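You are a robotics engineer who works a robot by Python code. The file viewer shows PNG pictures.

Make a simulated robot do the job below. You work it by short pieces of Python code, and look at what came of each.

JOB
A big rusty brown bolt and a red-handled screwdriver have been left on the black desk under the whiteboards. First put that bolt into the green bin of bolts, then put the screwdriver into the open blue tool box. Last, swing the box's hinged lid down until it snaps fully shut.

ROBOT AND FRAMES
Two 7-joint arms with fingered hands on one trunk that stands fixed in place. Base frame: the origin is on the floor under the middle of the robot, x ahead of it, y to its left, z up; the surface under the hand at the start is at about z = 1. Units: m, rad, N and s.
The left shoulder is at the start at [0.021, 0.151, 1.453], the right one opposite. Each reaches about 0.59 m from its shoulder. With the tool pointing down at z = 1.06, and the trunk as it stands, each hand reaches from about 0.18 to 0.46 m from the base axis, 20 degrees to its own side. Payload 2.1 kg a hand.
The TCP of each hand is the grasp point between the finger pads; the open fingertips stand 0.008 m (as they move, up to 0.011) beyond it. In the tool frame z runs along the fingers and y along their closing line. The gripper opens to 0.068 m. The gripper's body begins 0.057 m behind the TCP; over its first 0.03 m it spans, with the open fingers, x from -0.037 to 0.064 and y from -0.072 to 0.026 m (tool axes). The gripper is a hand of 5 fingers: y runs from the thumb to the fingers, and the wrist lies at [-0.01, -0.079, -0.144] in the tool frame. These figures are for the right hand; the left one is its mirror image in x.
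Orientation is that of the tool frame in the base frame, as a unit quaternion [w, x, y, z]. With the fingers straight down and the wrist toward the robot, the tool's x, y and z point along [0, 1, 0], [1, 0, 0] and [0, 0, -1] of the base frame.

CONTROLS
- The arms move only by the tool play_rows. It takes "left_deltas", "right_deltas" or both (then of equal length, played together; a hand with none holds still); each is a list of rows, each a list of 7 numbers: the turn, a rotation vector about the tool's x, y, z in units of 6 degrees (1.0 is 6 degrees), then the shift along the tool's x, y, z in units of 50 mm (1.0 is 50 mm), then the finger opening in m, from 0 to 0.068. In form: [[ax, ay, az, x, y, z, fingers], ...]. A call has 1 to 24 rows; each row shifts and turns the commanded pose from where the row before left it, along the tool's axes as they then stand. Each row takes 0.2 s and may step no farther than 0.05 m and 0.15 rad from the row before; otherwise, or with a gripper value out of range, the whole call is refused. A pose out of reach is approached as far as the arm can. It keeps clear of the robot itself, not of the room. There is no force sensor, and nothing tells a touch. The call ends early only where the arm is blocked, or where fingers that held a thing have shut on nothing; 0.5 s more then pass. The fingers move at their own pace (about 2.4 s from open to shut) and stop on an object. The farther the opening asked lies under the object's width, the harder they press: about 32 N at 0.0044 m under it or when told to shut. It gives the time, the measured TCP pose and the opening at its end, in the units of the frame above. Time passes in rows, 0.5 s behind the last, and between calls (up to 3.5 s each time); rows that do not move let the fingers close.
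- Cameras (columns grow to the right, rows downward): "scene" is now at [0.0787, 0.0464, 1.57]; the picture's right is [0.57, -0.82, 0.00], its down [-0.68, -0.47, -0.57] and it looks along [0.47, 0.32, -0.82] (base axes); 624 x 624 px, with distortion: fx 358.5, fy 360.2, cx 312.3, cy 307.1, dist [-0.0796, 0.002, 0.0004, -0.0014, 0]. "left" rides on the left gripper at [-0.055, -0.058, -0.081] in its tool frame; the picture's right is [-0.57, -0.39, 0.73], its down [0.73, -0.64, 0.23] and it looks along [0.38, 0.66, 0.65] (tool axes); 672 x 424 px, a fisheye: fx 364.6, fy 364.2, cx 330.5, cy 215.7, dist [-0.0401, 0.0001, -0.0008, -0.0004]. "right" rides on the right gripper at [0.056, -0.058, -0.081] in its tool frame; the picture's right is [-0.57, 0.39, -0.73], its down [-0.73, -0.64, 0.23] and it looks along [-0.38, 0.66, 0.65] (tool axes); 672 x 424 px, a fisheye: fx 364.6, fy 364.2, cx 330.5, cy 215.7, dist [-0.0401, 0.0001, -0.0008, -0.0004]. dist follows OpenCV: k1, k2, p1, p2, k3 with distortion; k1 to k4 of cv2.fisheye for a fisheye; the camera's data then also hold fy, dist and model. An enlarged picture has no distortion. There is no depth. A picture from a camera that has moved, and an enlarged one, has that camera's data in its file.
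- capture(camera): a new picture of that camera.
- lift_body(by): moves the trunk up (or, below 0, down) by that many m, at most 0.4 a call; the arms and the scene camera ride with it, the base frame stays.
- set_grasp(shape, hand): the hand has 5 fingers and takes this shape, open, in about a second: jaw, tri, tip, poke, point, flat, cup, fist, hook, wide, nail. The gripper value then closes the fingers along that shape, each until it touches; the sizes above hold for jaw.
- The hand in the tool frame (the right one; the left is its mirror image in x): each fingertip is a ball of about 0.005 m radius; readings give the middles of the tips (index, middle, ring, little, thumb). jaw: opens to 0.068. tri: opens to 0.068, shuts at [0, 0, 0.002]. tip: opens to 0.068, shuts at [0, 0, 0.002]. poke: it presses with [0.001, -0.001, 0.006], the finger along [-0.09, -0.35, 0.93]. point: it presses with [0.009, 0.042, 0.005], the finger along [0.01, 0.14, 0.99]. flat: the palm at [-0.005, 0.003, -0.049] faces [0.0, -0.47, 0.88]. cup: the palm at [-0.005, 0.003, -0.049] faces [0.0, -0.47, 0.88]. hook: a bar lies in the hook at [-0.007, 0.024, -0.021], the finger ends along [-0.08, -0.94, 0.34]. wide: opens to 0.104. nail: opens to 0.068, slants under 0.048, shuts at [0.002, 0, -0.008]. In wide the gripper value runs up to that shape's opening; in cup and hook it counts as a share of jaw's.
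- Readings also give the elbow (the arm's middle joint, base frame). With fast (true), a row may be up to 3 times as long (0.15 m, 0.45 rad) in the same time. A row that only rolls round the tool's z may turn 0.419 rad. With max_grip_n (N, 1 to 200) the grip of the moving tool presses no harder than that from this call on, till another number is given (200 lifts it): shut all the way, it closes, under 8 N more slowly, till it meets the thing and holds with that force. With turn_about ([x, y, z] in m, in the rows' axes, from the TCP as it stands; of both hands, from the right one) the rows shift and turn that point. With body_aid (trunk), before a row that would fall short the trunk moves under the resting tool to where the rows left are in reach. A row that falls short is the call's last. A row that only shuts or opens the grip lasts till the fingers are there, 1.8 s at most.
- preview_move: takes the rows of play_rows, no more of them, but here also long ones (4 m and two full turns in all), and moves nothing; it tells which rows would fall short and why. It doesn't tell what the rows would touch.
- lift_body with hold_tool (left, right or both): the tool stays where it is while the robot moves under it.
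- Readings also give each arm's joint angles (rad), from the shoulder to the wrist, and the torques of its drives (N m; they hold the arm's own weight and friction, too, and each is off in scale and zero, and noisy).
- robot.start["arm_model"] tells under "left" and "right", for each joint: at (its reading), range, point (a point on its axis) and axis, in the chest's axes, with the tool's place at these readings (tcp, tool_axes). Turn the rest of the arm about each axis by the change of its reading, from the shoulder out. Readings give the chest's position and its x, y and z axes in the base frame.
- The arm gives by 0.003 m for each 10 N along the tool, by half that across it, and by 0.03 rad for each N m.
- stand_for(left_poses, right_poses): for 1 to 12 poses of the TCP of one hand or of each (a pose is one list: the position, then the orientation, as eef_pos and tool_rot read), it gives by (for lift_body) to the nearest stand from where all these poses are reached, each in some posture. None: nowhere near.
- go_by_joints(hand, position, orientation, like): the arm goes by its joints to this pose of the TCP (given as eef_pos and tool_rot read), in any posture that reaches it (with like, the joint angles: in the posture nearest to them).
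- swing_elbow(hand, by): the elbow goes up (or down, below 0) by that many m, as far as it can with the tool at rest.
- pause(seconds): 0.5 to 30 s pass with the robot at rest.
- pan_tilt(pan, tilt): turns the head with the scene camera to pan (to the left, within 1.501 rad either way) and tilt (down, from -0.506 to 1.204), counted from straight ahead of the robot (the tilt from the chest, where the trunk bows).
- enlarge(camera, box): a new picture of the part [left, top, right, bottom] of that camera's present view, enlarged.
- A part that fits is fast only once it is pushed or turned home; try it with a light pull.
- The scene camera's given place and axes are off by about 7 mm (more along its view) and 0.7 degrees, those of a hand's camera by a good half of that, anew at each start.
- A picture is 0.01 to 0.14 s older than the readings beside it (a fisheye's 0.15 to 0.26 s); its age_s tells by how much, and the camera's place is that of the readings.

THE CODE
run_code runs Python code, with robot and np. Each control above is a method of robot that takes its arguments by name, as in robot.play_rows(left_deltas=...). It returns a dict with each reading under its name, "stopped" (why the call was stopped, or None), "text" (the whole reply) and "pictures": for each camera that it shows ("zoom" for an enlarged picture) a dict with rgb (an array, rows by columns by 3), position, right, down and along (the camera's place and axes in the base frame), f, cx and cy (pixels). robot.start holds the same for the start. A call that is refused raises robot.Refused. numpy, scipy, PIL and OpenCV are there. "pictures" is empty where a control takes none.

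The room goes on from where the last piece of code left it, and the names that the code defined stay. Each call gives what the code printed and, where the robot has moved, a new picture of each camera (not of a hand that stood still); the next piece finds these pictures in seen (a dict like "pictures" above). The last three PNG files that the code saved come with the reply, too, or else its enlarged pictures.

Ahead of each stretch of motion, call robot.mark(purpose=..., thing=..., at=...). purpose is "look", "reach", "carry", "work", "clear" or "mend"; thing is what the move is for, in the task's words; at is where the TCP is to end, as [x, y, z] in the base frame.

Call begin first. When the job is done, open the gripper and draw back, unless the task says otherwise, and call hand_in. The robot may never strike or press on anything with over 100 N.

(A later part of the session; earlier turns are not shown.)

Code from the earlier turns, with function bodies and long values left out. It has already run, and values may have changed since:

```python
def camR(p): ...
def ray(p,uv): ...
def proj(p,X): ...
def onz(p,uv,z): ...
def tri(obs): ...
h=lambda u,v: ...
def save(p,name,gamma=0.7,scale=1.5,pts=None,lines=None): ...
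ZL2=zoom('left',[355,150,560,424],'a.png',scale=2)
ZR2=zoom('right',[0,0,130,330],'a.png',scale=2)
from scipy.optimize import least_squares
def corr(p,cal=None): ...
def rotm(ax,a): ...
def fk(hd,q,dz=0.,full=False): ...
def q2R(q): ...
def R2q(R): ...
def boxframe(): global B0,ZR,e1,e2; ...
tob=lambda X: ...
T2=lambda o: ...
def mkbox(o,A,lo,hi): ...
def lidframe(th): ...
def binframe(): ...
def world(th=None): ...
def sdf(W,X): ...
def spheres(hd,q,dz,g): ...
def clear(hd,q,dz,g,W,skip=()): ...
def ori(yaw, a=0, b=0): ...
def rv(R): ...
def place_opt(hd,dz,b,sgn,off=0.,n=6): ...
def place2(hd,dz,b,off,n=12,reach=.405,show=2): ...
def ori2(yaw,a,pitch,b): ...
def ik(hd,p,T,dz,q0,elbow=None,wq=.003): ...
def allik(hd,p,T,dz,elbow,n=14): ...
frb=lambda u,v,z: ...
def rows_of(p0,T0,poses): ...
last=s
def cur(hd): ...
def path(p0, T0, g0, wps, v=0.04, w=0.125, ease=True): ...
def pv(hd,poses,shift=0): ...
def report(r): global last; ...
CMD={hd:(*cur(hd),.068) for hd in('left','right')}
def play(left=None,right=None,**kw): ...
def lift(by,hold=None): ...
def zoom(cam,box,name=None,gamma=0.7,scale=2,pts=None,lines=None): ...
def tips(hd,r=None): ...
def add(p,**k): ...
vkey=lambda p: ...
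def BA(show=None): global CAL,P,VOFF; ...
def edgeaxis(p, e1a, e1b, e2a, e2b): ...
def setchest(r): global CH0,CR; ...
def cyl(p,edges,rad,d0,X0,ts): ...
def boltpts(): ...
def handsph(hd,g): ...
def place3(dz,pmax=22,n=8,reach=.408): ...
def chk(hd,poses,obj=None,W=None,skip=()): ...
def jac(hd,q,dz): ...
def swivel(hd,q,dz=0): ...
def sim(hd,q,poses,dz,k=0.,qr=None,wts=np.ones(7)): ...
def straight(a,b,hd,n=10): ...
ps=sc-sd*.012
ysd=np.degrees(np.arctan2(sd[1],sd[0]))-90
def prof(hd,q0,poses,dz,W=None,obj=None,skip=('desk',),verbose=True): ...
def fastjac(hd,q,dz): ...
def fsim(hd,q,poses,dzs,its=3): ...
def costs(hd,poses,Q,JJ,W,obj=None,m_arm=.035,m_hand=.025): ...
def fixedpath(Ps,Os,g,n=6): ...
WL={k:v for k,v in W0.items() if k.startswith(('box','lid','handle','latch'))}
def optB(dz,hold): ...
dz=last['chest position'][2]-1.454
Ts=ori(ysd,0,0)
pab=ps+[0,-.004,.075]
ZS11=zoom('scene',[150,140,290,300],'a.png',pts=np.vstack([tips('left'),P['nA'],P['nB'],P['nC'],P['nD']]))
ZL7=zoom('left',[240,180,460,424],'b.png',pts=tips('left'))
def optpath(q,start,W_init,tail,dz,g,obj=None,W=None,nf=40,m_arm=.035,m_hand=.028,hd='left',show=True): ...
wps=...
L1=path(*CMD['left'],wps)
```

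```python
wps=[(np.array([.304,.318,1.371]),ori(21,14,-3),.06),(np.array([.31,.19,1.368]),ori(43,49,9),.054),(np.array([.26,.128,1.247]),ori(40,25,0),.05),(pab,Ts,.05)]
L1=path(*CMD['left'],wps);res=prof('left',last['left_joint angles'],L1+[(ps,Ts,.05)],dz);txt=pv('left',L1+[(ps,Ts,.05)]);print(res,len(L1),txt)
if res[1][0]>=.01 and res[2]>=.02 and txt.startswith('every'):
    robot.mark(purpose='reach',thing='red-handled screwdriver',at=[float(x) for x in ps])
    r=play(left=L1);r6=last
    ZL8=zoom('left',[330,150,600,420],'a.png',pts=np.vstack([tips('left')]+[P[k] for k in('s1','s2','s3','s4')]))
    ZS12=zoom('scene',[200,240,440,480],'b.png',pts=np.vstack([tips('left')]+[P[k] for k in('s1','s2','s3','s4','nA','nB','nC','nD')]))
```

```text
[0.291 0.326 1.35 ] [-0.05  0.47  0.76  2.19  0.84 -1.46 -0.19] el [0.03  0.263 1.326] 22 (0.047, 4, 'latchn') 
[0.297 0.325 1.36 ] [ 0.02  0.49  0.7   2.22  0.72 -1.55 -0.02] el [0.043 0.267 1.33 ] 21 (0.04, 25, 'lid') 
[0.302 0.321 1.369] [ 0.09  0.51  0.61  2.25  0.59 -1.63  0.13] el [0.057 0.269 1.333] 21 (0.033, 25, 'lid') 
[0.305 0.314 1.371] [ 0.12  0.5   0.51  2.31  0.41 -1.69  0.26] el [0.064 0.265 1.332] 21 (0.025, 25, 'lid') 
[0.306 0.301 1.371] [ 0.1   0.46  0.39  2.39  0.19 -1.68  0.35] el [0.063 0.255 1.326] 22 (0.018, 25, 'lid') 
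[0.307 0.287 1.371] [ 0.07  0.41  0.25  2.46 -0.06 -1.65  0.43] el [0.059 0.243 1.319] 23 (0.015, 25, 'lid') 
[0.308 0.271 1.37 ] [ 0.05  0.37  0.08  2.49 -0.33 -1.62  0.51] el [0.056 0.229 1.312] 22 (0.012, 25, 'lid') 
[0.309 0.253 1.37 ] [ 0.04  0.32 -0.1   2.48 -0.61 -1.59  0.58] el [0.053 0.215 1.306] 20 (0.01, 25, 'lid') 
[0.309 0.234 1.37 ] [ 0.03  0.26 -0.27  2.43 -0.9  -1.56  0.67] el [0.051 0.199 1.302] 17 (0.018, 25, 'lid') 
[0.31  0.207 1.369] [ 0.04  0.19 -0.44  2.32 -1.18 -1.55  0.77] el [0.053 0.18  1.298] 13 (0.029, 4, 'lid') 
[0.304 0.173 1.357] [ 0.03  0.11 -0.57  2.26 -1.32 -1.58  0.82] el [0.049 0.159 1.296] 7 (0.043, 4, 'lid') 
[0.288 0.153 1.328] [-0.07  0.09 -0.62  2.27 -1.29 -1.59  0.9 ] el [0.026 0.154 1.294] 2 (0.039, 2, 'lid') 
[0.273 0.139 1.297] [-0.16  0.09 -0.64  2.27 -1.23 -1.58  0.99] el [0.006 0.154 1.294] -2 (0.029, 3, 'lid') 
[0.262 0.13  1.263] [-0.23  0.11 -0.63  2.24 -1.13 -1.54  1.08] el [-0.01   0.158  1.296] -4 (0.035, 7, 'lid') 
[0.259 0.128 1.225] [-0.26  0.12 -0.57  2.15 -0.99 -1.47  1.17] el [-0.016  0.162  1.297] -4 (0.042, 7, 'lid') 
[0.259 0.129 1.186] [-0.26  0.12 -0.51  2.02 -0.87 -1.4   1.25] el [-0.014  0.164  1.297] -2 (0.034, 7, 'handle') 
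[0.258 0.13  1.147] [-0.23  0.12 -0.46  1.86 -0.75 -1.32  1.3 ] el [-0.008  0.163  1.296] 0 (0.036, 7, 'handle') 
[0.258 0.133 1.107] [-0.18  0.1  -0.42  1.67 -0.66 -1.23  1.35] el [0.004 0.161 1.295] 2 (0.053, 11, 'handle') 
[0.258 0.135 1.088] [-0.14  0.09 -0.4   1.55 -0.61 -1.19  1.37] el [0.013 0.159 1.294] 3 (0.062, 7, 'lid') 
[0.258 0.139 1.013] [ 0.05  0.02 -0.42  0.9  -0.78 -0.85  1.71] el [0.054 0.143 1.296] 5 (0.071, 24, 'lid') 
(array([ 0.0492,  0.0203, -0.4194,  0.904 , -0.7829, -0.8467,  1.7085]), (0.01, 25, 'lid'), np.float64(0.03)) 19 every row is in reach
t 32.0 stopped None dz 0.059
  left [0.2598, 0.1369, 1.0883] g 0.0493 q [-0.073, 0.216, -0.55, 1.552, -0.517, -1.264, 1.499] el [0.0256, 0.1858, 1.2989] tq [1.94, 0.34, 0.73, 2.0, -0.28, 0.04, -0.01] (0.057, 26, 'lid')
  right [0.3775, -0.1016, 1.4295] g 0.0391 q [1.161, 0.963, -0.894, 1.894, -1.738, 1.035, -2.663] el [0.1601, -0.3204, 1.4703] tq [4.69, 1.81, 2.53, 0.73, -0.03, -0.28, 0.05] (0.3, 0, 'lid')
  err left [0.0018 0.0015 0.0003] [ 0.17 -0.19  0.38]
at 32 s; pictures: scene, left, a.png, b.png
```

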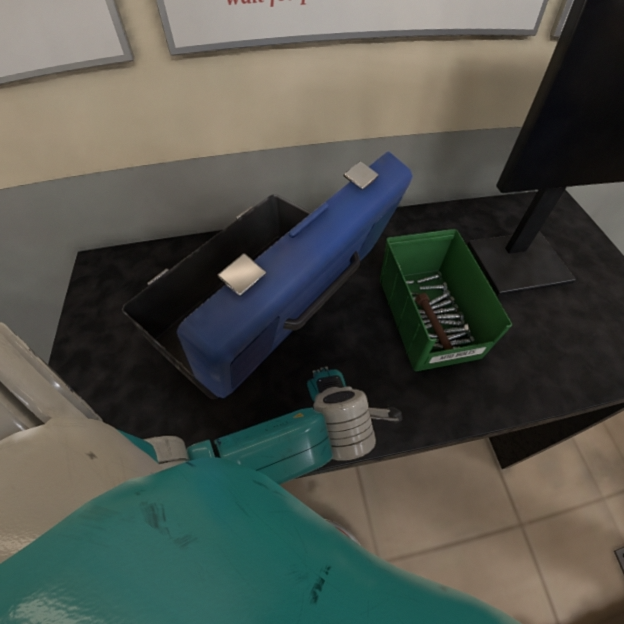

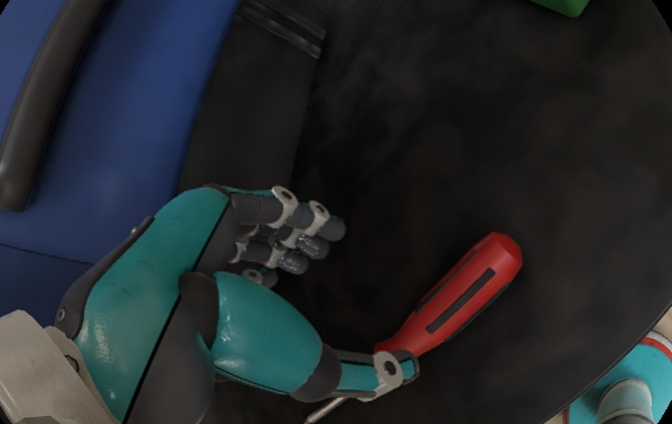

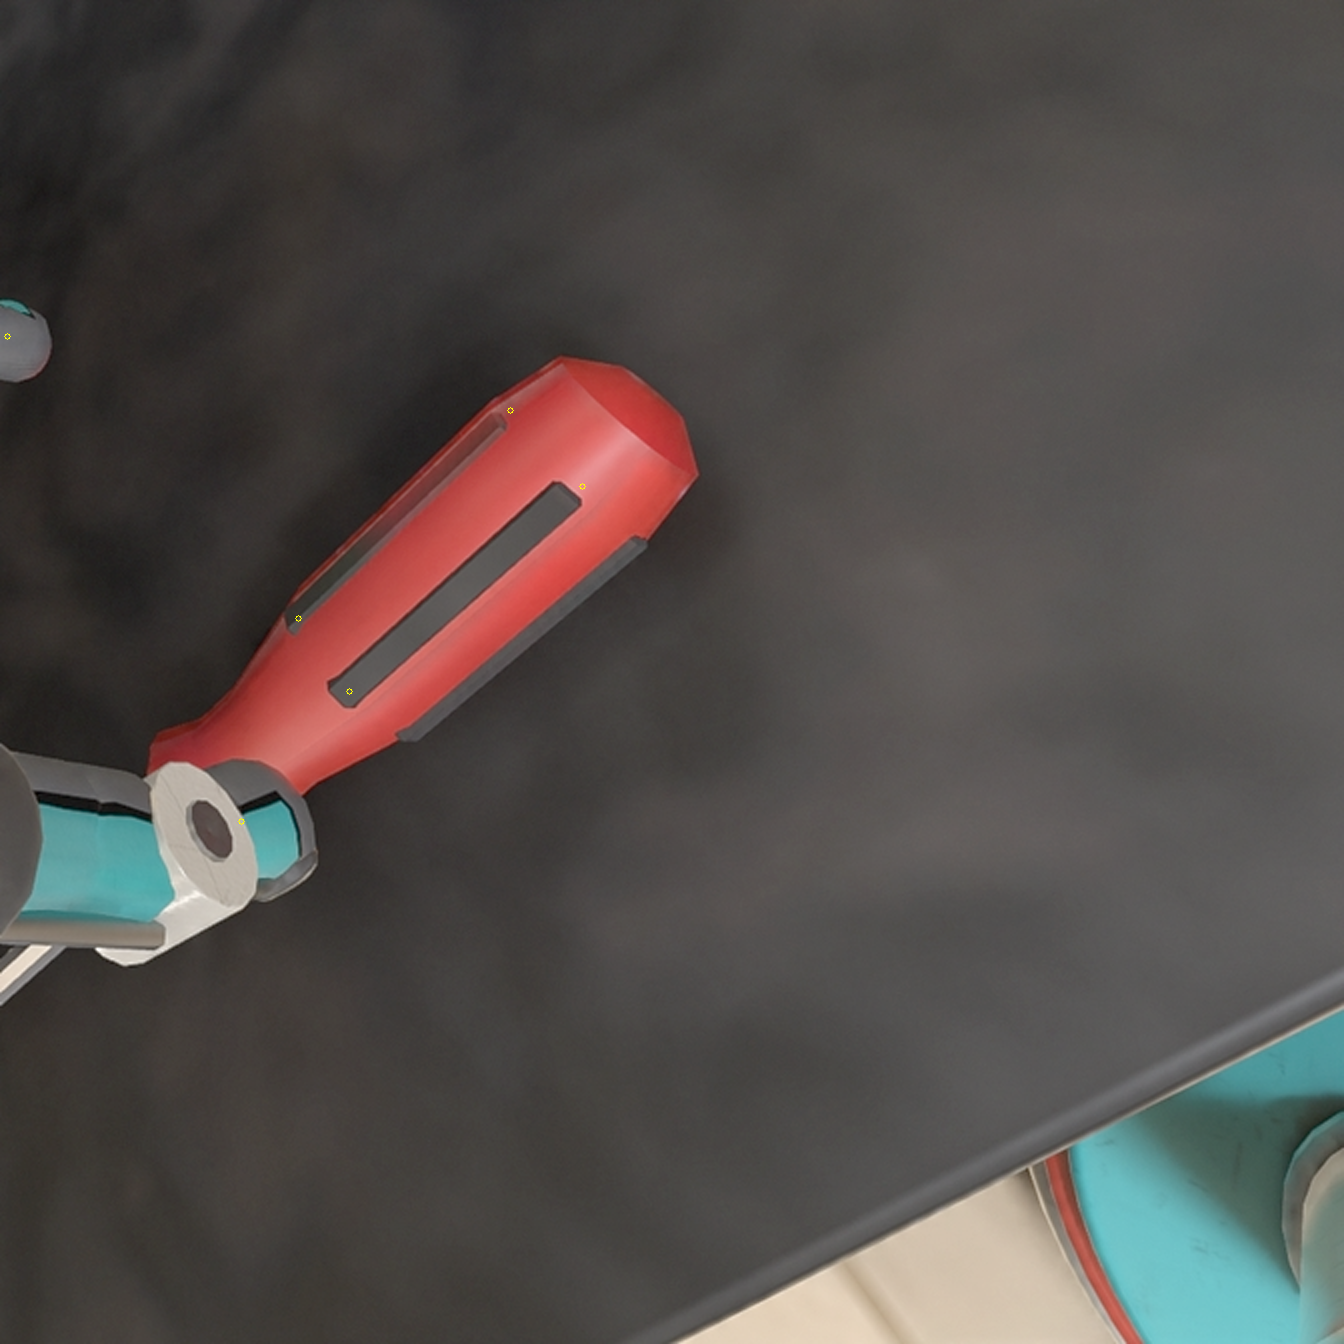

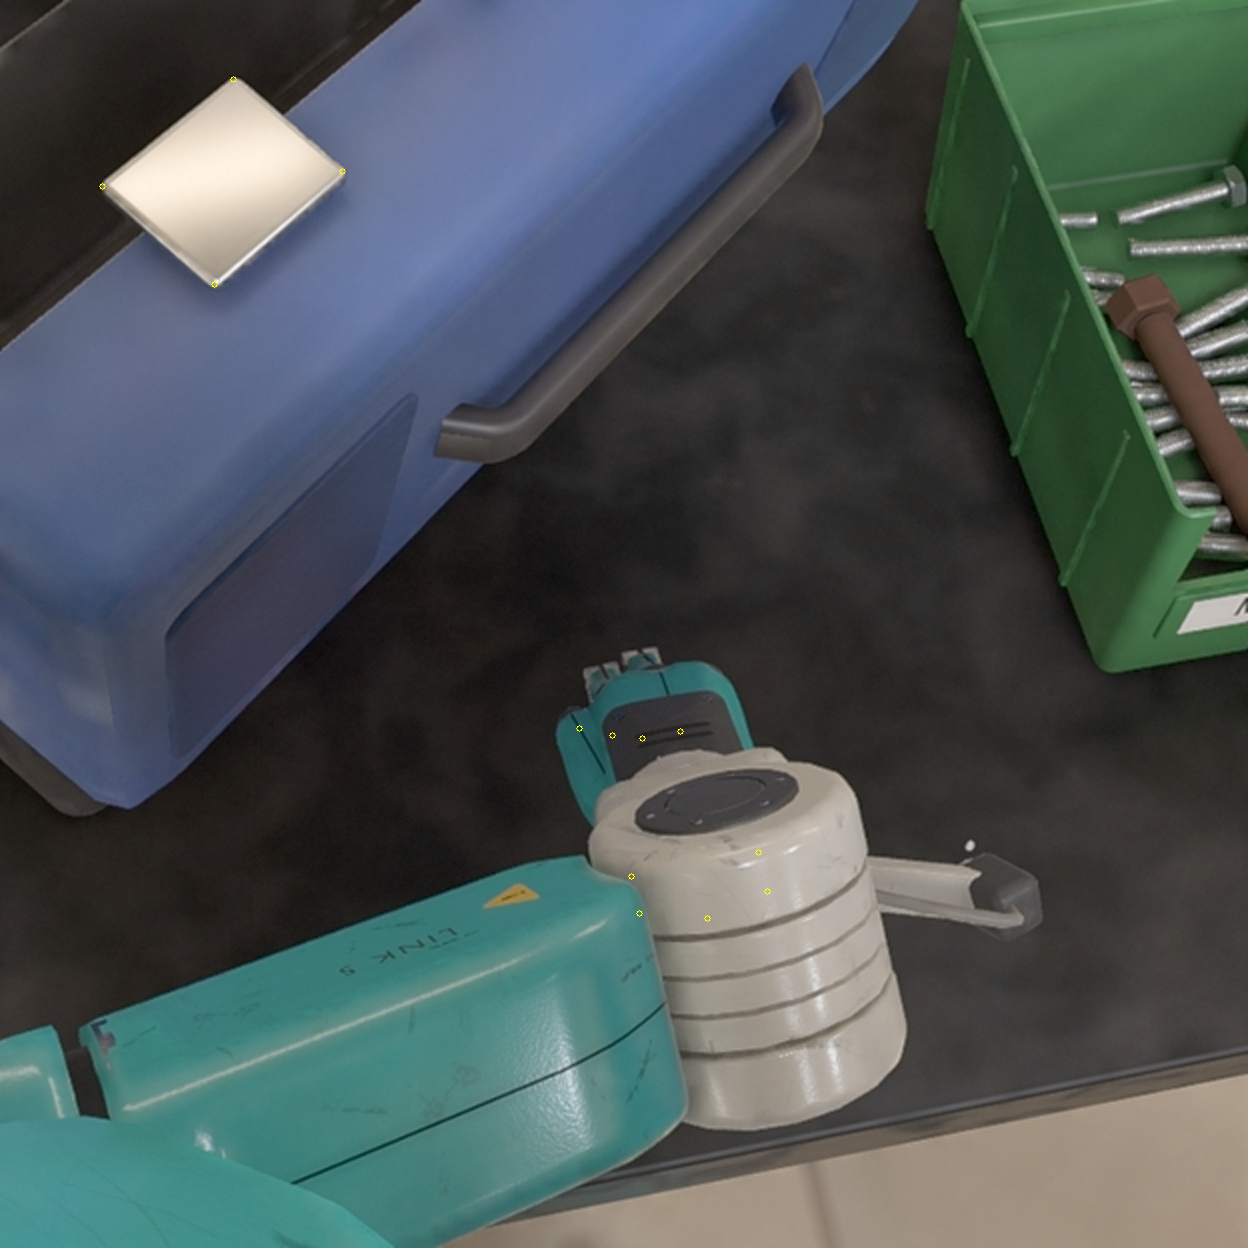

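```python
ZL9=zoom('left',[0,0,200,260],'b.png')
psc=ps+[-.001,-.001,0]
L2=path(*CMD['left'],[(psc+[0,0,.03],Ts,.05),(psc,Ts,.05)],v=.02)
robot.mark(purpose='reach',thing='red-handled screwdriver',at=[float(x) for x in ps])
r=play(left=L2);r7=last
ZL10=zoom('left',[270,90,600,420],'a.png',pts=np.vstack([tips('left')]+[P[k] for k in('s1','s2','s3','s4')]))
print(tips('left'))
```

```text
t 34.2 stopped None dz 0.059
  left [0.2583, 0.1406, 1.0119] g 0.0493 q [0.08, 0.091, -0.578, 0.918, -0.677, -0.906, 1.785] el [0.0594, 0.1555, 1.2967] tq [2.97, 0.02, 0.7, 1.38, -0.12, 0.06, -0.03] (0.006, 1, 'desk')
  right [0.3775, -0.1018, 1.4295] g 0.0391 q [1.161, 0.963, -0.894, 1.895, -1.738, 1.035, -2.662] el [0.1601, -0.3204, 1.4703] tq [4.76, 1.74, 2.58, 0.68, -0.01, -0.28, 0.04] (0.3, 0, 'lid')
  err left [ 0.0013  0.0022 -0.0011] [ 0.21 -0.09  0.38]
[[0.2815 0.1579 1.0095]
 [0.2732 0.1667 1.0086]
 [0.2672 0.174  1.0129]
 [0.2606 0.1816 1.0212]
 [0.2367 0.1197 1.0094]]
at 34 s; pictures: scene, left, b.png, a.png
```

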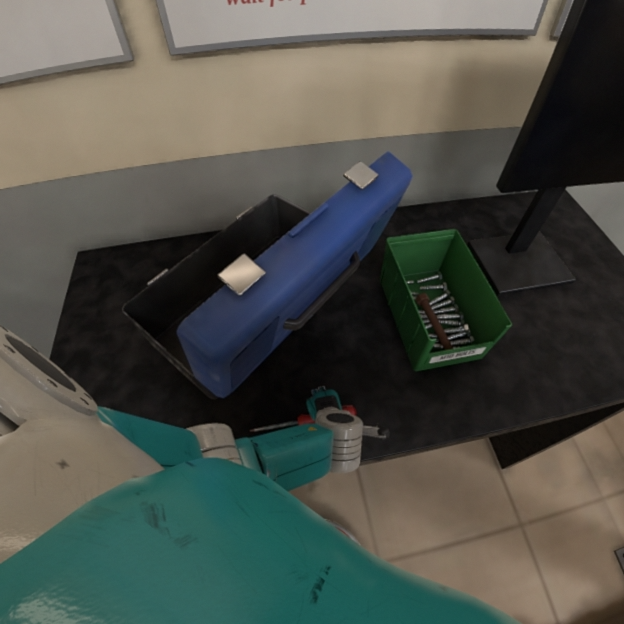

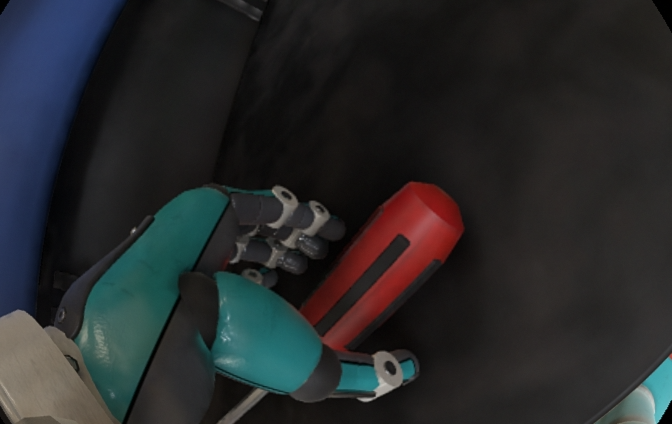

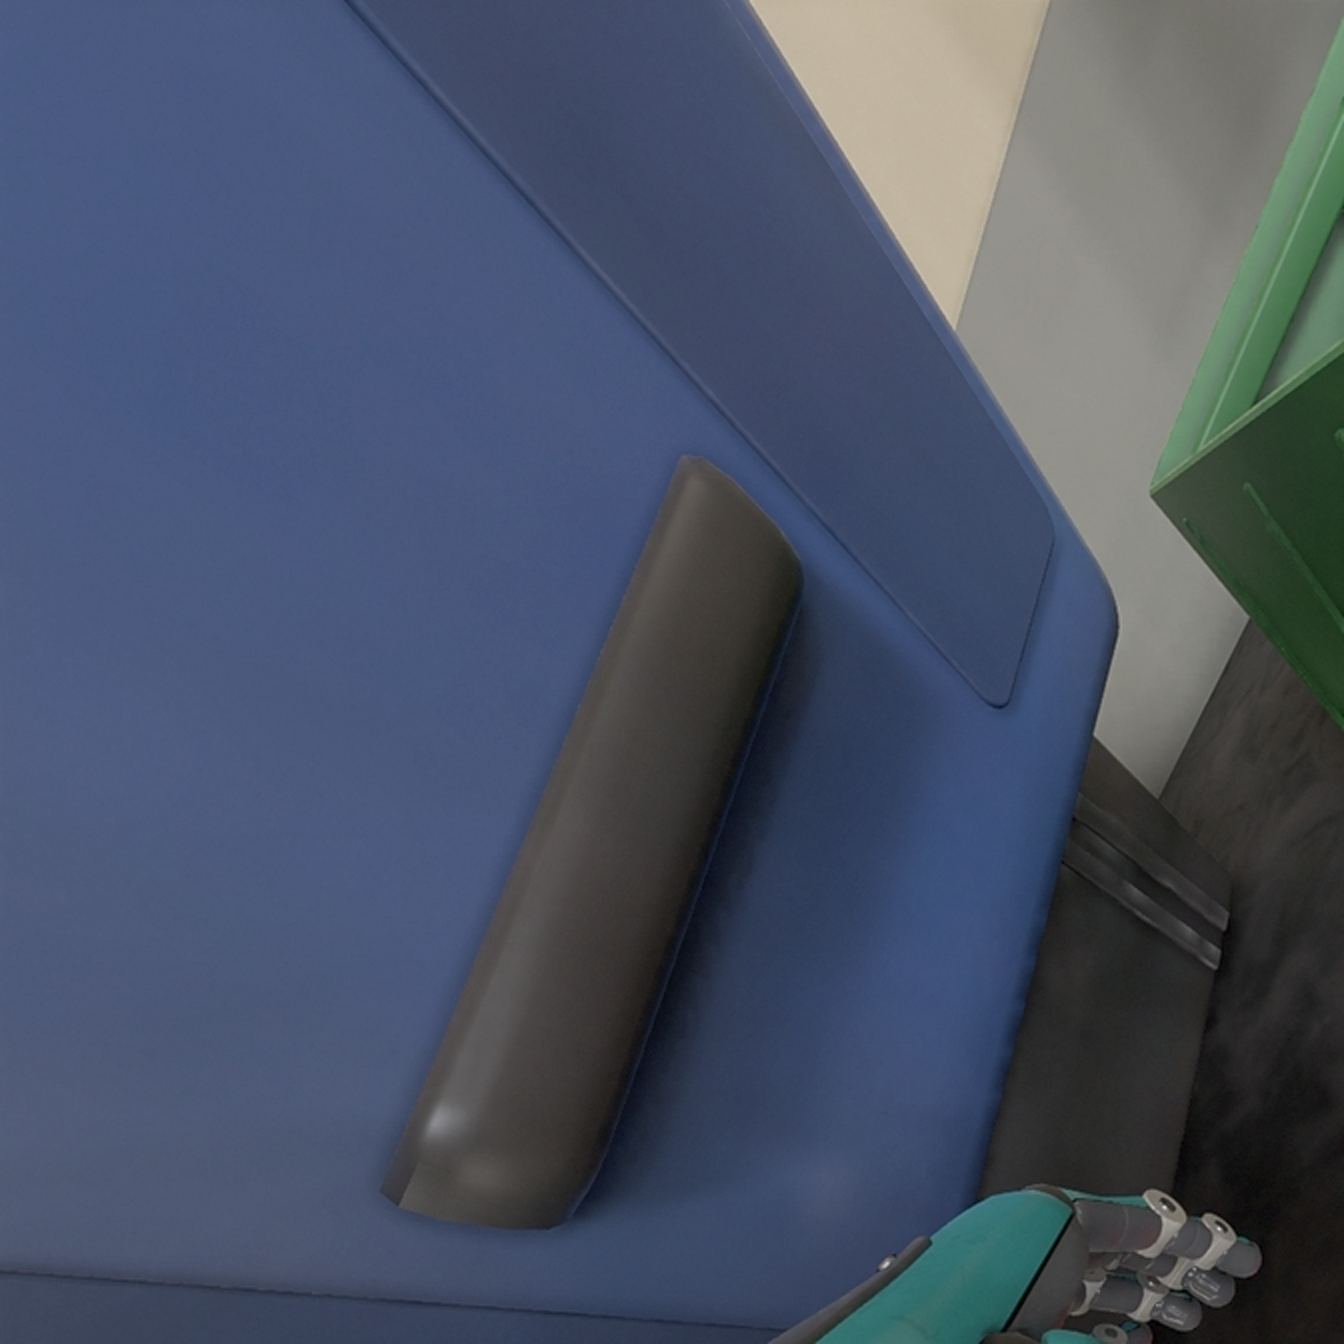

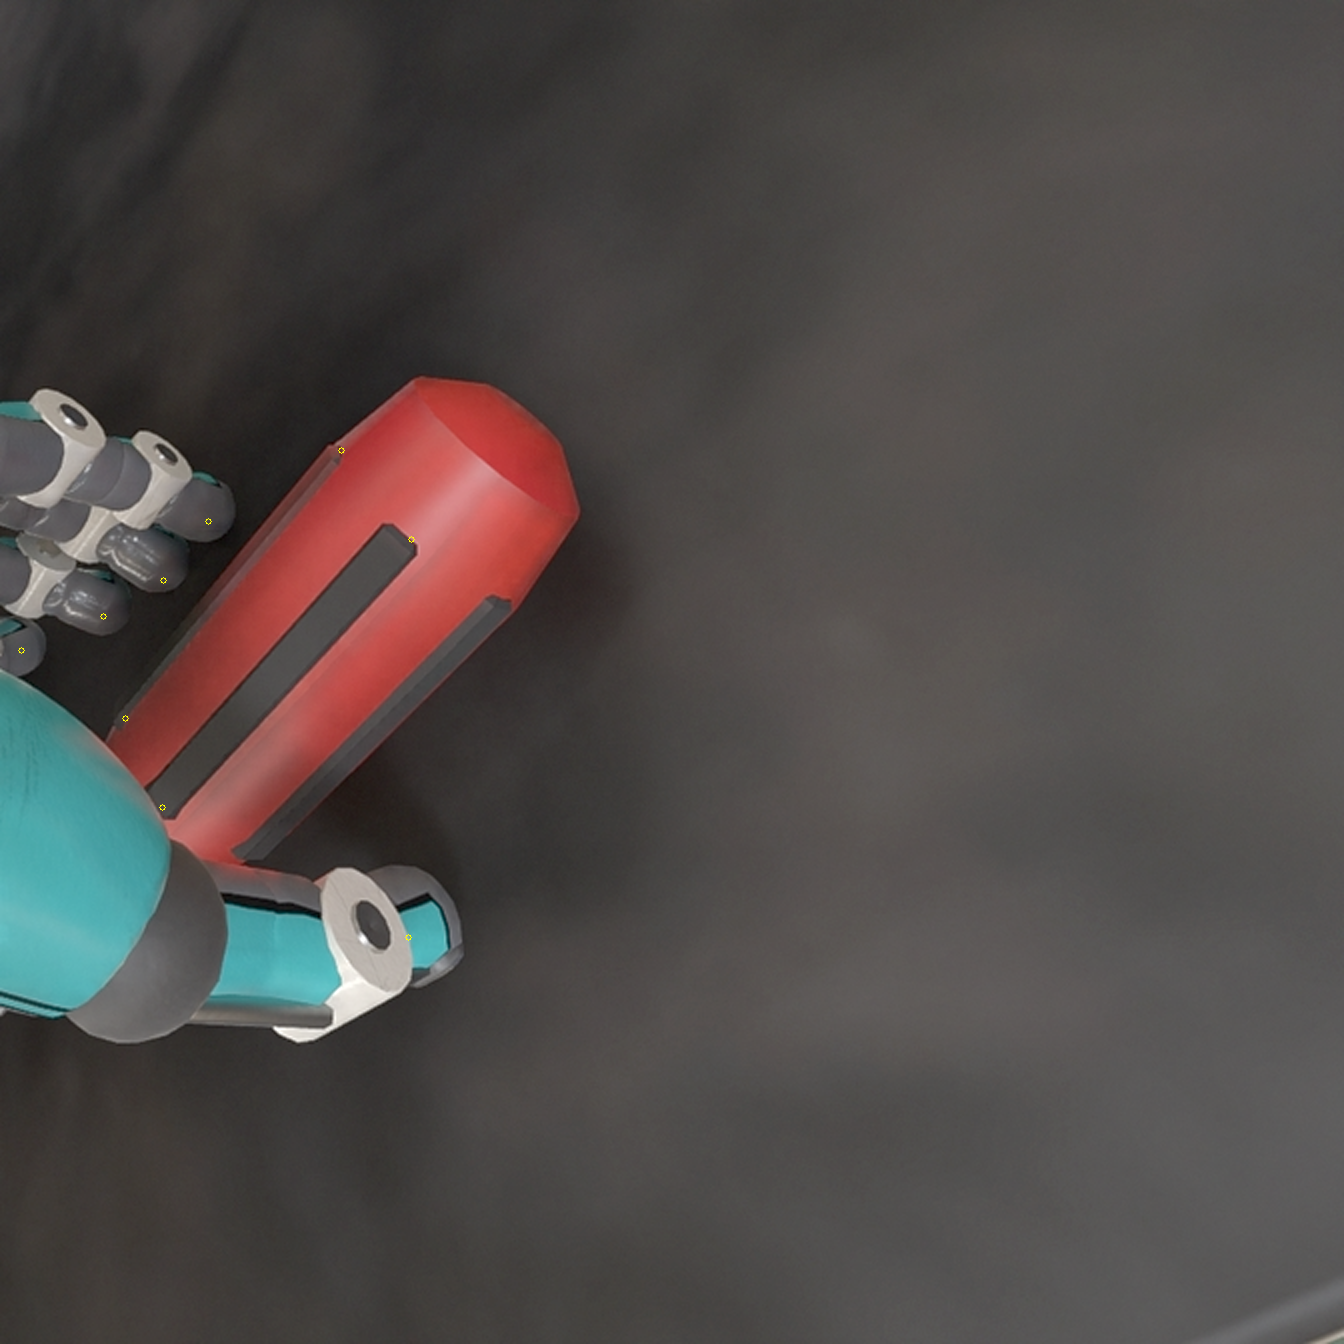

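```python
psc=psc+[-.0005,-.0005,.001]
robot.mark(purpose='reach',thing='red-handled screwdriver',at=[float(x) for x in ps])
r=play(left=[(psc,Ts,.044),(psc,Ts,.018)],max_grip_n=14);print(last['left_fingertips'])
ZL11=zoom('left',[220,90,550,420],'a.png',pts=np.vstack([tips('left')]+[P[k] for k in('s1','s2','s3','s4')]))
```

```text
t 35.7 stopped None dz 0.059
  left [0.2584, 0.1386, 1.0141] g 0.021 q [0.075, 0.094, -0.574, 0.939, -0.67, -0.916, 1.773] el [0.0572, 0.1577, 1.2983] tq [2.71, -0.6, 0.44, 1.04, -0.03, -0.04, -0.03] (0.008, 1, 'desk')
  right [0.3773, -0.1021, 1.4294] g 0.0391 q [1.161, 0.962, -0.894, 1.892, -1.738, 1.035, -2.663] el [0.1601, -0.3204, 1.4703] tq [5.04, 0.81, 2.5, 0.2, -0.03, -0.26, -0.01] (0.3, 0, 'lid')
  err left [0.0019 0.0007 0.0001] [ 0.21 -0.09  0.38]
[[-0.0036, 0.0162, 0.003], [0.0084, 0.0164, 0.002], [0.0174, 0.0156, -0.0003], [0.028, 0.0132, -0.0077], [-0.0011, -0.0166, 0.002]]
at 36 s; pictures: scene, left, a.png
```

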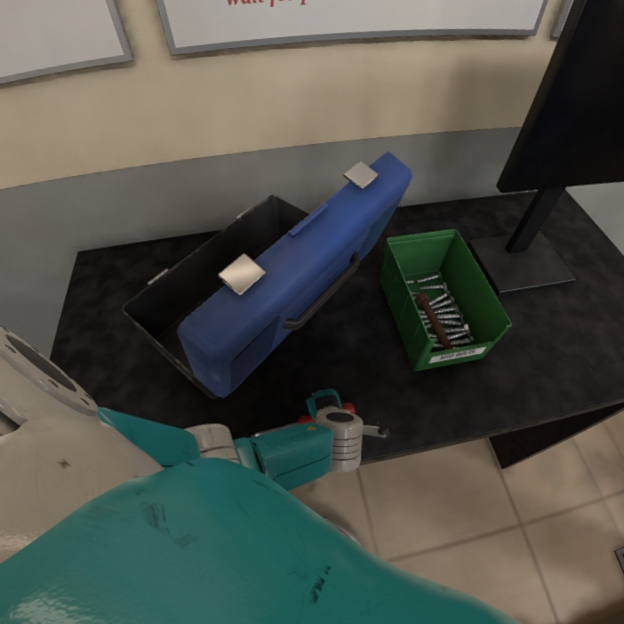

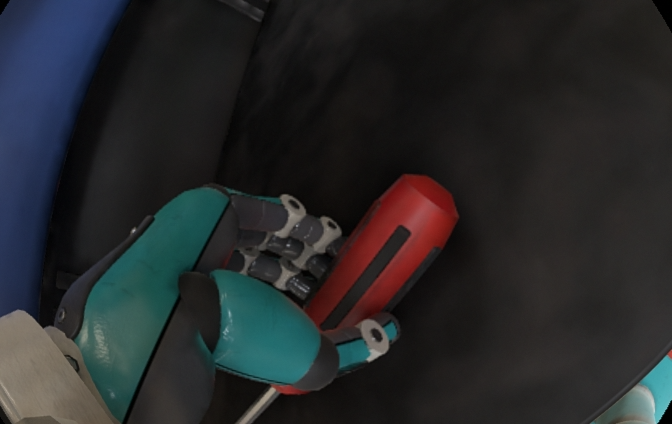

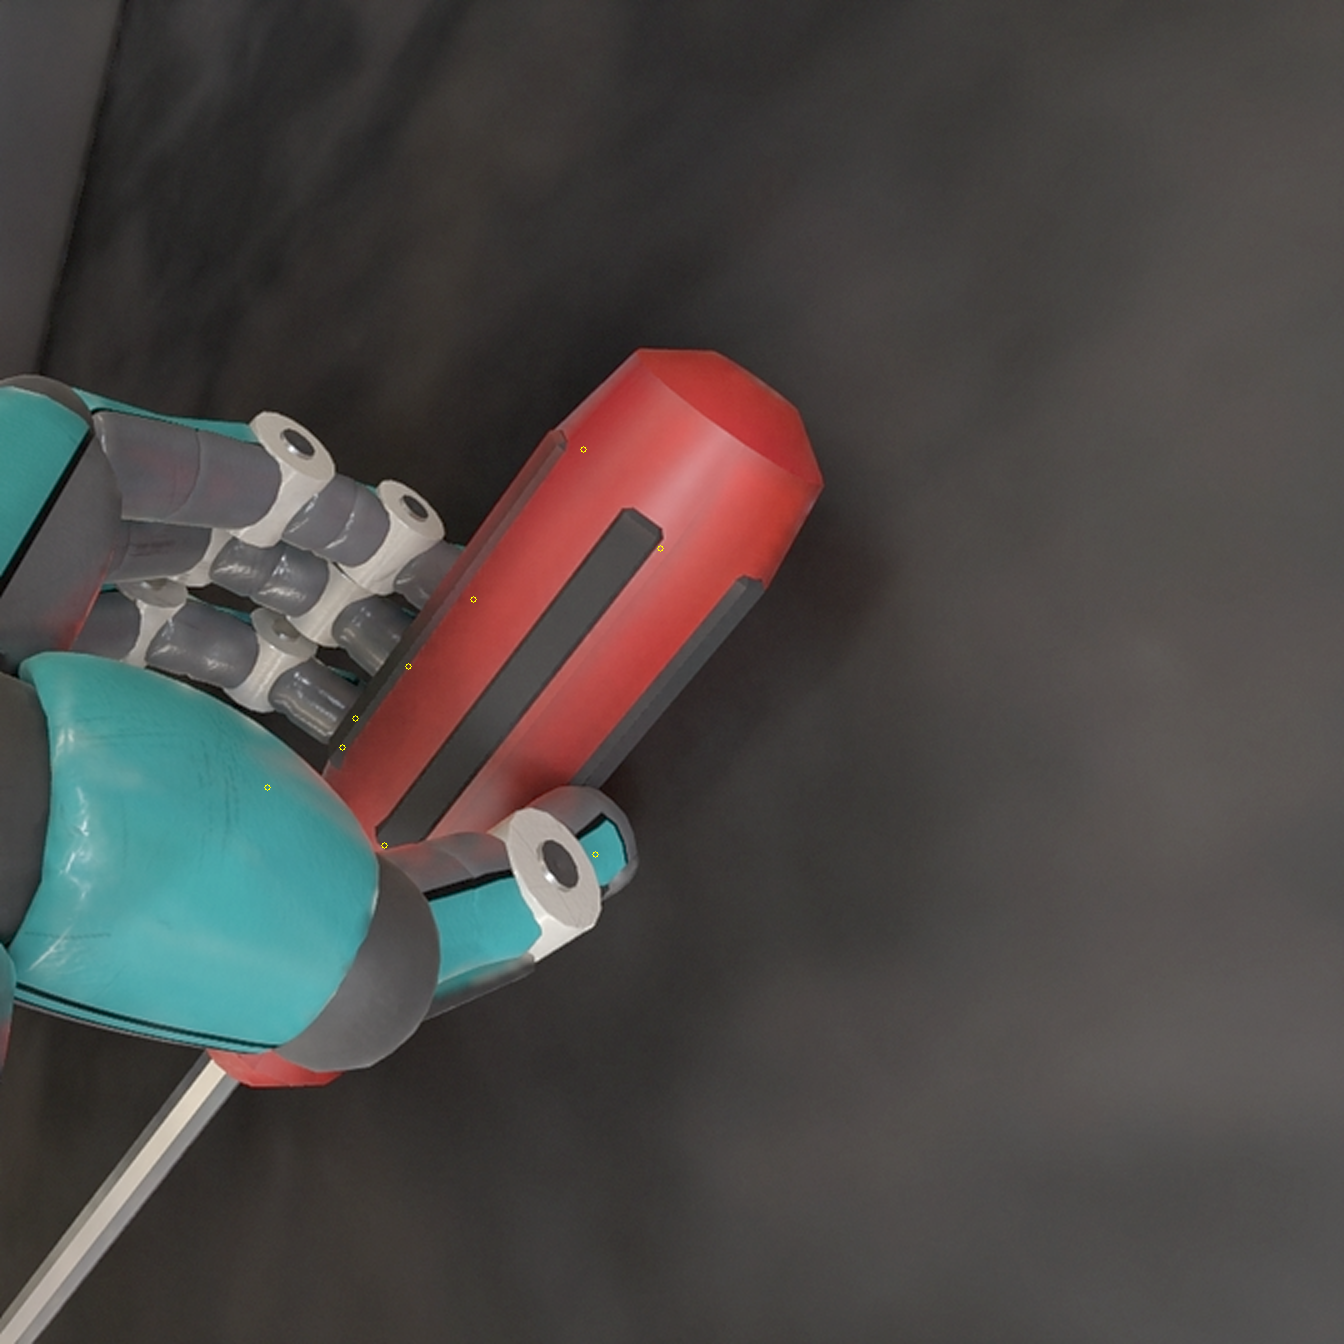

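```python
X,e=T2([(ZL2,323,432),(ZL7,1075,628),(ZS11,1090,775),(ZR2,545,673)]);print('floor',tob(X),e)
SD=(np.array([[x,0,0] for x in(-.036,-.015,.01,.035,.06,.08,.1,.12,.135)]),np.array([.014]*4+[.005]*5))
Tin=ori(-50,0,0);pin=frb(-.06,-.135,1.02)
chk('left',[(pin+[0,0,z],Tin,.045) for z in(0,.03,.06,.1,.15,.22)],SD,skip=['desk'])
print([tob(pin+Tin@x).round(3) for x in([-.048,0,0],[.137,0,0],[-.061,-.067,-.09],[.01,-.079,-.144])])
wps=optpath(last['left_joint angles'],[*CMD['left'][0],ysd,0,0],[[.262,.12,1.09,48,3,0],[.28,.07,1.26,50,28,5],[.3,.13,1.375,45,50,10],[.305,.3,1.375,15,15,0]],[[*frb(-.06,-.135,1.25),-45,0,0]],dz,.021,obj=SD,m_arm=.022,m_hand=.028)
L3=path(*CMD['left'],[(p,T,.018) for p,T,g in wps]);print(prof('left',last['left_joint angles'],L3,dz,obj=SD),len(L3))
```

```text
floor [ 0.1888 -0.0136  1.0025] [0.0014, 0.0003, 0.0008, 0.0014]
[0.303 0.383 1.02 ] hand 0.028 16 boxnear  obj 0.027 8 boxfront
[0.303 0.383 1.05 ] hand 0.030 16 boxnear  obj 0.027 8 boxfront
[0.303 0.383 1.08 ] hand 0.031 5 boxback  obj 0.027 8 boxfront
[0.303 0.383 1.12 ] hand 0.036 5 boxback  obj 0.027 8 boxfront
[0.303 0.383 1.17 ] hand 0.056 5 lid  obj 0.047 0 lid
[0.303 0.383 1.24 ] hand 0.073 5 lid  obj 0.064 0 lid
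[array([-0.094, -0.169,  1.02 ]), array([ 0.038, -0.039,  1.02 ]), array([-0.15, -0.13,  1.11]), array([-0.108, -0.072,  1.164])]
cost 0.132
[[  0.257   0.138   1.014  44.593   0.      0.   ]
 [  0.263   0.118   1.096  47.318   4.964  -0.747]
 [  0.252   0.079   1.271  40.79   35.569   2.877]
 [  0.282   0.126   1.351  44.63   52.07   10.366]
 [  0.346   0.311   1.365  12.789  21.52   -3.48 ]
 [  0.303   0.383   1.25  -45.      0.      0.   ]]
[0.259 0.133 1.033] [ 0.03  0.1  -0.57  1.1  -0.65 -1.02  1.71] el [0.047 0.158 1.296] 12 (0.066, 24, 'lid')  obj 0.019 desk
[0.262 0.124 1.07 ] [-0.04  0.12 -0.57  1.36 -0.66 -1.2   1.62] el [0.033 0.161 1.294] 8 (0.073, 25, 'lid')  obj 0.055 lid
[0.263 0.115 1.108] [-0.08  0.11 -0.59  1.57 -0.71 -1.36  1.56] el [0.023 0.16  1.294] 5 (0.069, 11, 'handle')  obj 0.048 lid
[0.261 0.105 1.145] [-0.11  0.1  -0.64  1.74 -0.82 -1.49  1.51] el [0.016 0.157 1.294] 1 (0.068, 7, 'handle')  obj 0.048 lid
[0.258 0.095 1.182] [-0.13  0.09 -0.73  1.86 -0.97 -1.6   1.45] el [0.012 0.152 1.294] -1 (0.075, 7, 'handle')  obj 0.046 lid
[0.255 0.086 1.215] [-0.12  0.08 -0.82  1.94 -1.12 -1.68  1.37] el [0.011 0.148 1.294] -3 (0.093, 7, 'lid')  obj 0.043 lid
[0.252 0.08  1.248] [-0.1   0.07 -0.9   1.99 -1.26 -1.75  1.28] el [0.014 0.144 1.294] -3 (0.094, 7, 'lid')  obj 0.039 lid
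[0.252 0.08  1.281] [-0.06  0.05 -0.96  2.04 -1.4  -1.8   1.17] el [0.021 0.14  1.294] -2 (0.097, 7, 'lid')  obj 0.031 lid
[0.259 0.09  1.31 ] [-0.    0.04 -0.96  2.06 -1.5  -1.83  1.06] el [0.034 0.137 1.294] 1 (0.091, 2, 'lid')  obj 0.023 lid
[0.27  0.106 1.336] [ 0.06  0.04 -0.92  2.07 -1.56 -1.84  0.97] el [0.049 0.139 1.296] 5 (0.078, 23, 'lid')  obj 0.037 lid
[0.286 0.136 1.353] [ 0.11  0.11 -0.83  2.12 -1.52 -1.81  0.91] el [0.062 0.154 1.298] 11 (0.059, 23, 'lid')  obj 0.048 lid
[0.302 0.17  1.357] [ 0.11  0.23 -0.68  2.26 -1.28 -1.73  0.88] el [0.063 0.183 1.301] 17 (0.038, 24, 'lid')  obj 0.036 latchn
[0.313 0.198 1.36 ] [ 0.09  0.34 -0.52  2.36 -1.   -1.66  0.84] el [0.061 0.209 1.306] 22 (0.016, 25, 'lid')  obj 0.030 latchn
[0.322 0.222 1.362] [ 0.07  0.44 -0.33  2.42 -0.69 -1.59  0.82] el [0.057 0.234 1.314] 28 (0.006, 25, 'lid')  obj 0.025 lid
[0.33  0.244 1.363] [ 0.04  0.54 -0.14  2.43 -0.38 -1.51  0.79] el [0.053 0.258 1.325] 34 (0.012, 25, 'lid')  obj 0.024 lid
[0.336 0.264 1.364] [ 0.01  0.63  0.04  2.39 -0.07 -1.42  0.75] el [0.047 0.279 1.339] 39 (0.02, 25, 'lid')  obj 0.025 lid
[0.342 0.284 1.365] [-0.02  0.73  0.19  2.31  0.22 -1.31  0.68] el [0.042 0.298 1.354] 43 (0.034, 4, 'lid')  obj 0.027 lid
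[0.345 0.301 1.365] [-0.05  0.82  0.3   2.2   0.49 -1.2   0.56] el [0.037 0.314 1.369] 47 (0.048, 4, 'lid')  obj 0.031 lid
[0.346 0.316 1.365] [-0.08  0.91  0.37  2.08  0.73 -1.11  0.4 ] el [0.034 0.327 1.385] 51 (0.061, 4, 'lid')  obj 0.037 lid
[0.346 0.329 1.361] [-0.1   0.98  0.41  1.95  0.95 -1.05  0.2 ] el [0.032 0.336 1.398] 54 (0.072, 4, 'lid')  obj 0.042 lid
[0.344 0.341 1.353] [-0.1   1.03  0.4   1.82  1.16 -1.02 -0.03] el [0.033 0.341 1.408] 57 (0.077, 16, 'latchn')  obj 0.047 lid
[0.341 0.352 1.342] [-0.06  1.07  0.36  1.67  1.34 -1.03 -0.27] el [0.038 0.344 1.415] 58 (0.077, 16, 'latchn')  obj 0.053 lid
[0.337 0.362 1.328] [ 0.01  1.08  0.29  1.52  1.47 -1.08 -0.5 ] el [0.046 0.345 1.418] 59 (0.078, 16, 'latchn')  obj 0.059 lid
[0.332 0.37  1.312] [ 0.1   1.08  0.21  1.38  1.55 -1.15 -0.72] el [0.055 0.344 1.419] 59 (0.08, 16, 'latchn')  obj 0.063 lid
[0.326 0.376 1.295] [ 0.19  1.07  0.13  1.25  1.59 -1.23 -0.91] el [0.064 0.342 1.418] 58 (0.085, 16, 'latchn')  obj 0.066 lid
[0.318 0.38  1.277] [ 0.26  1.05  0.06  1.13  1.59 -1.3  -1.09] el [0.072 0.339 1.416] 58 (0.089, 5, 'lid')  obj 0.067 lid
[0.308 0.382 1.259] [ 0.3   1.03  0.01  1.04  1.58 -1.35 -1.25] el [0.078 0.336 1.414] 58 (0.083, 5, 'lid')  obj 0.066 lid
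[0.303 0.383 1.25 ] [ 0.31  1.02 -0.01  1.01  1.58 -1.36 -1.32] el [0.08  0.335 1.412] 59 (0.079, 5, 'lid')  obj 0.064 lid
(array([ 0.3106,  1.0174, -0.0137,  1.0099,  1.5766, -1.3644, -1.3208]), (0.006, 25, 'lid'), np.float64(0.08)) 28
at 36 s; pictures: none, as the robot has not moved
```

```python
Tin=ori(-50,0,0);pin=frb(-.06,-.135,1.019)
def W6(L,g): return [(np.array(w[:3],float),ori(*w[3:]),g) for w in L]
cands=[[[.265,.118,1.096,47,5,0],[.268,.082,1.27,42,34,3],[.285,.13,1.357,44,50,10],[.315,.30,1.372,13,22,0],[*(pin+[0,0,.225]),-45,0,0]],
       [[.265,.118,1.096,47,5,0],[.268,.082,1.27,42,34,3],[.282,.13,1.357,44,52,10],[.322,.30,1.37,13,26,0],[*(pin+[0,0,.225]),-45,0,0]]]
for c in cands:
    L3=path(*CMD['left'],W6(c,.018),w=.135);print(prof('left',last['left_joint angles'],L3,dz,obj=SD),len(L3),pv('left',L3[:24]))
```

```text
[0.259 0.133 1.033] [ 0.03  0.1  -0.57  1.1  -0.65 -1.02  1.71] el [0.047 0.158 1.296] 12 (0.066, 24, 'lid')  obj 0.019 desk
[0.263 0.124 1.071] [-0.03  0.11 -0.57  1.36 -0.66 -1.21  1.61] el [0.035 0.16  1.295] 8 (0.073, 25, 'lid')  obj 0.054 lid
[0.265 0.115 1.11 ] [-0.07  0.11 -0.59  1.57 -0.71 -1.37  1.54] el [0.026 0.159 1.294] 5 (0.069, 11, 'handle')  obj 0.047 lid
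[0.266 0.105 1.148] [-0.09  0.09 -0.65  1.72 -0.82 -1.5   1.48] el [0.021 0.155 1.294] 2 (0.068, 7, 'handle')  obj 0.046 lid
[0.266 0.095 1.186] [-0.09  0.08 -0.73  1.83 -0.96 -1.62  1.42] el [0.021 0.149 1.294] 0 (0.075, 7, 'handle')  obj 0.044 lid
[0.267 0.086 1.225] [-0.06  0.06 -0.82  1.92 -1.11 -1.71  1.33] el [0.024 0.144 1.294] 0 (0.091, 7, 'lid')  obj 0.040 lid
[0.268 0.082 1.264] [-0.02  0.04 -0.89  1.98 -1.26 -1.78  1.22] el [0.032 0.139 1.294] 1 (0.091, 7, 'lid')  obj 0.033 lid
[0.271 0.089 1.302] [ 0.04  0.04 -0.93  2.04 -1.39 -1.84  1.08] el [0.044 0.137 1.295] 4 (0.084, 23, 'lid')  obj 0.021 lid
[0.278 0.107 1.336] [ 0.11  0.05 -0.91  2.08 -1.48 -1.86  0.95] el [0.059 0.14  1.297] 8 (0.069, 23, 'lid')  obj 0.036 lid
[0.287 0.137 1.358] [ 0.15  0.12 -0.84  2.17 -1.47 -1.84  0.86] el [0.069 0.157 1.299] 13 (0.051, 23, 'lid')  obj 0.053 lid
[0.295 0.174 1.364] [ 0.12  0.26 -0.68  2.34 -1.22 -1.77  0.81] el [0.065 0.19  1.302] 18 (0.033, 24, 'lid')  obj 0.042 latchn
[0.301 0.204 1.367] [ 0.07  0.39 -0.48  2.47 -0.9  -1.71  0.78] el [0.058 0.22  1.309] 25 (0.016, 25, 'lid')  obj 0.034 latchn
[0.306 0.229 1.369] [ 0.02  0.5  -0.25  2.54 -0.55 -1.64  0.76] el [0.049 0.249 1.32 ] 31 (0.018, 25, 'lid')  obj 0.031 latchn
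[0.31  0.252 1.37 ] [-0.04  0.61  0.    2.54 -0.18 -1.55  0.73] el [0.038 0.274 1.334] 38 (0.03, 25, 'lid')  obj 0.032 lid
[0.313 0.274 1.371] [-0.11  0.7   0.24  2.48  0.17 -1.43  0.67] el [0.027 0.294 1.349] 42 (0.035, 4, 'lid')  obj 0.033 lid
[0.315 0.293 1.372] [-0.17  0.78  0.42  2.37  0.47 -1.31  0.54] el [0.018 0.31  1.364] 46 (0.046, 4, 'lid')  obj 0.033 lid
[0.315 0.31  1.371] [-0.22  0.85  0.53  2.25  0.73 -1.21  0.36] el [0.012 0.322 1.378] 49 (0.055, 4, 'latchn')  obj 0.036 lid
[0.315 0.326 1.365] [-0.26  0.91  0.59  2.11  0.96 -1.14  0.15] el [0.01 0.33 1.39] 52 (0.065, 4, 'latchn')  obj 0.039 lid
[0.315 0.34  1.354] [-0.26  0.97  0.6   1.95  1.16 -1.11 -0.1 ] el [0.012 0.337 1.4  ] 54 (0.076, 4, 'latchn')  obj 0.043 lid
[0.314 0.353 1.339] [-0.23  1.01  0.55  1.77  1.34 -1.11 -0.34] el [0.018 0.341 1.408] 57 (0.074, 16, 'latchn')  obj 0.050 lid
[0.313 0.364 1.321] [-0.15  1.05  0.45  1.59  1.48 -1.14 -0.59] el [0.028 0.344 1.413] 59 (0.075, 16, 'latchn')  obj 0.057 latchn
[0.311 0.373 1.3  ] [-0.03  1.07  0.31  1.41  1.57 -1.19 -0.82] el [0.041 0.344 1.416] 60 (0.08, 16, 'latchn')  obj 0.062 lid
[0.308 0.379 1.278] [ 0.11  1.06  0.17  1.24  1.6  -1.26 -1.04] el [0.057 0.341 1.414] 60 (0.087, 16, 'latchn')  obj 0.064 lid
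[0.305 0.382 1.256] [ 0.26  1.02  0.04  1.07  1.58 -1.33 -1.24] el [0.074 0.336 1.411] 59 (0.081, 5, 'lid')  obj 0.064 lid
[0.303 0.383 1.244] [ 0.32  1.   -0.01  0.99  1.56 -1.36 -1.34] el [0.082 0.332 1.409] 58 (0.077, 5, 'lid')  obj 0.063 lid
(array([ 0.3174,  0.9982, -0.0094,  0.9859,  1.5593, -1.3624, -1.3413]), (0.016, 25, 'lid'), np.float64(-0.03)) 25 left hand would fall short: row 13, 14, 15, 16, 17, 18, 19, 20 (row 13: joint 4 at its end (1 is at the shoulder); short by 0.013 m and 0.07 rad; another posture of the arm reaches the last pose; with body_aid the robot looks for a place from which the rows are in reach)
[0.259 0.133 1.033] [ 0.03  0.1  -0.57  1.1  -0.65 -1.02  1.71] el [0.047 0.158 1.296] 12 (0.066, 24, 'lid')  obj 0.019 desk
[0.263 0.124 1.072] [-0.03  0.11 -0.57  1.36 -0.66 -1.21  1.61] el [0.034 0.16  1.294] 8 (0.073, 25, 'lid')  obj 0.053 lid
[0.265 0.115 1.111] [-0.07  0.11 -0.59  1.57 -0.71 -1.37  1.54] el [0.026 0.159 1.294] 5 (0.069, 11, 'handle')  obj 0.047 lid
[0.266 0.104 1.149] [-0.09  0.09 -0.65  1.73 -0.82 -1.51  1.48] el [0.021 0.154 1.294] 2 (0.068, 7, 'handle')  obj 0.046 lid
[0.267 0.094 1.188] [-0.08  0.08 -0.73  1.84 -0.96 -1.62  1.41] el [0.021 0.149 1.294] 0 (0.075, 7, 'handle')  obj 0.044 lid
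[0.267 0.086 1.227] [-0.06  0.06 -0.82  1.92 -1.12 -1.72  1.32] el [0.025 0.143 1.294] 0 (0.091, 7, 'lid')  obj 0.040 lid
[0.268 0.082 1.266] [-0.02  0.04 -0.9   1.99 -1.27 -1.79  1.21] el [0.032 0.139 1.294] 1 (0.091, 7, 'lid')  obj 0.033 lid
[0.271 0.089 1.302] [ 0.04  0.04 -0.93  2.03 -1.4  -1.84  1.09] el [0.043 0.137 1.295] 4 (0.084, 23, 'lid')  obj 0.021 lid
[0.275 0.105 1.334] [ 0.09  0.06 -0.93  2.07 -1.5  -1.86  0.97] el [0.056 0.142 1.297] 8 (0.071, 23, 'lid')  obj 0.034 lid
[0.283 0.134 1.358] [ 0.14  0.13 -0.87  2.15 -1.51 -1.84  0.89] el [0.066 0.158 1.299] 13 (0.053, 23, 'lid')  obj 0.053 lid
[0.294 0.172 1.363] [ 0.11  0.28 -0.72  2.32 -1.27 -1.77  0.86] el [0.062 0.193 1.302] 19 (0.034, 24, 'lid')  obj 0.041 latchn
[0.302 0.203 1.366] [ 0.06  0.42 -0.53  2.45 -0.95 -1.69  0.84] el [0.055 0.227 1.311] 27 (0.016, 25, 'lid')  obj 0.033 latchn
[0.309 0.229 1.368] [ 0.    0.56 -0.3   2.52 -0.6  -1.6   0.85] el [0.045 0.259 1.325] 35 (0.021, 25, 'lid')  obj 0.031 lid
[0.314 0.253 1.369] [-0.08  0.69 -0.05  2.52 -0.24 -1.47  0.86] el [0.032 0.288 1.344] 44 (0.03, 4, 'lid')  obj 0.031 lid
[0.319 0.275 1.37 ] [-0.18  0.81  0.2   2.46  0.1  -1.31  0.82] el [0.018 0.311 1.365] 51 (0.033, 4, 'lid')  obj 0.031 lid
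[0.322 0.295 1.37 ] [-0.29  0.91  0.39  2.35  0.41 -1.13  0.7 ] el [0.006 0.327 1.386] 56 (0.045, 4, 'lid')  obj 0.032 lid
[0.322 0.312 1.369] [-0.39  0.99  0.54  2.23  0.69 -0.98  0.51] el [-0.001  0.338  1.405] 61 (0.057, 8, 'latchn')  obj 0.035 lid
[0.322 0.327 1.362] [-0.48  1.06  0.62  2.09  0.97 -0.87  0.26] el [-0.004  0.347  1.421] 66 (0.067, 8, 'latchn')  obj 0.038 lid
[0.321 0.342 1.351] [-0.51  1.13  0.63  1.92  1.26 -0.81 -0.04] el [-0.     0.353  1.435] 70 (0.069, 16, 'latchn')  obj 0.044 lid
[0.32  0.354 1.337] [-0.48  1.2   0.56  1.75  1.52 -0.81 -0.36] el [0.008 0.357 1.444] 74 (0.069, 16, 'latchn')  obj 0.051 lid
[0.318 0.365 1.319] [-0.36  1.25  0.39  1.57  1.74 -0.85 -0.65] el [0.022 0.359 1.45 ] 78 (0.073, 16, 'latchn')  obj 0.058 lid
[0.315 0.374 1.299] [-0.13  1.27  0.13  1.39  1.86 -0.94 -0.9 ] el [0.037 0.359 1.45 ] 80 (0.079, 16, 'latchn')  obj 0.063 lid
[0.311 0.379 1.278] [ 0.11  1.21 -0.06  1.22  1.84 -1.09 -1.09] el [0.054 0.352 1.438] 76 (0.087, 16, 'latchn')  obj 0.065 lid
[0.306 0.382 1.255] [ 0.28  1.13 -0.17  1.06  1.78 -1.21 -1.27] el [0.071 0.345 1.427] 72 (0.081, 5, 'lid')  obj 0.064 lid
[0.303 0.383 1.244] [ 0.34  1.09 -0.22  0.99  1.75 -1.26 -1.35] el [0.079 0.341 1.423] 70 (0.077, 5, 'lid')  obj 0.063 lid
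(array([ 0.3396,  1.0949, -0.2192,  0.9858,  1.7482, -1.2579, -1.3504]), (0.016, 25, 'lid'), np.float64(-0.01)) 25 left hand would fall short: row 14, 15, 16, 17, 18 (row 14: joint 4 at its end (1 is at the shoulder); short by 0.025 m and 0.14 rad; another posture of the arm reaches the last pose; with body_aid the robot looks for a place from which the rows are in reach)
at 36 s; pictures: scene
```

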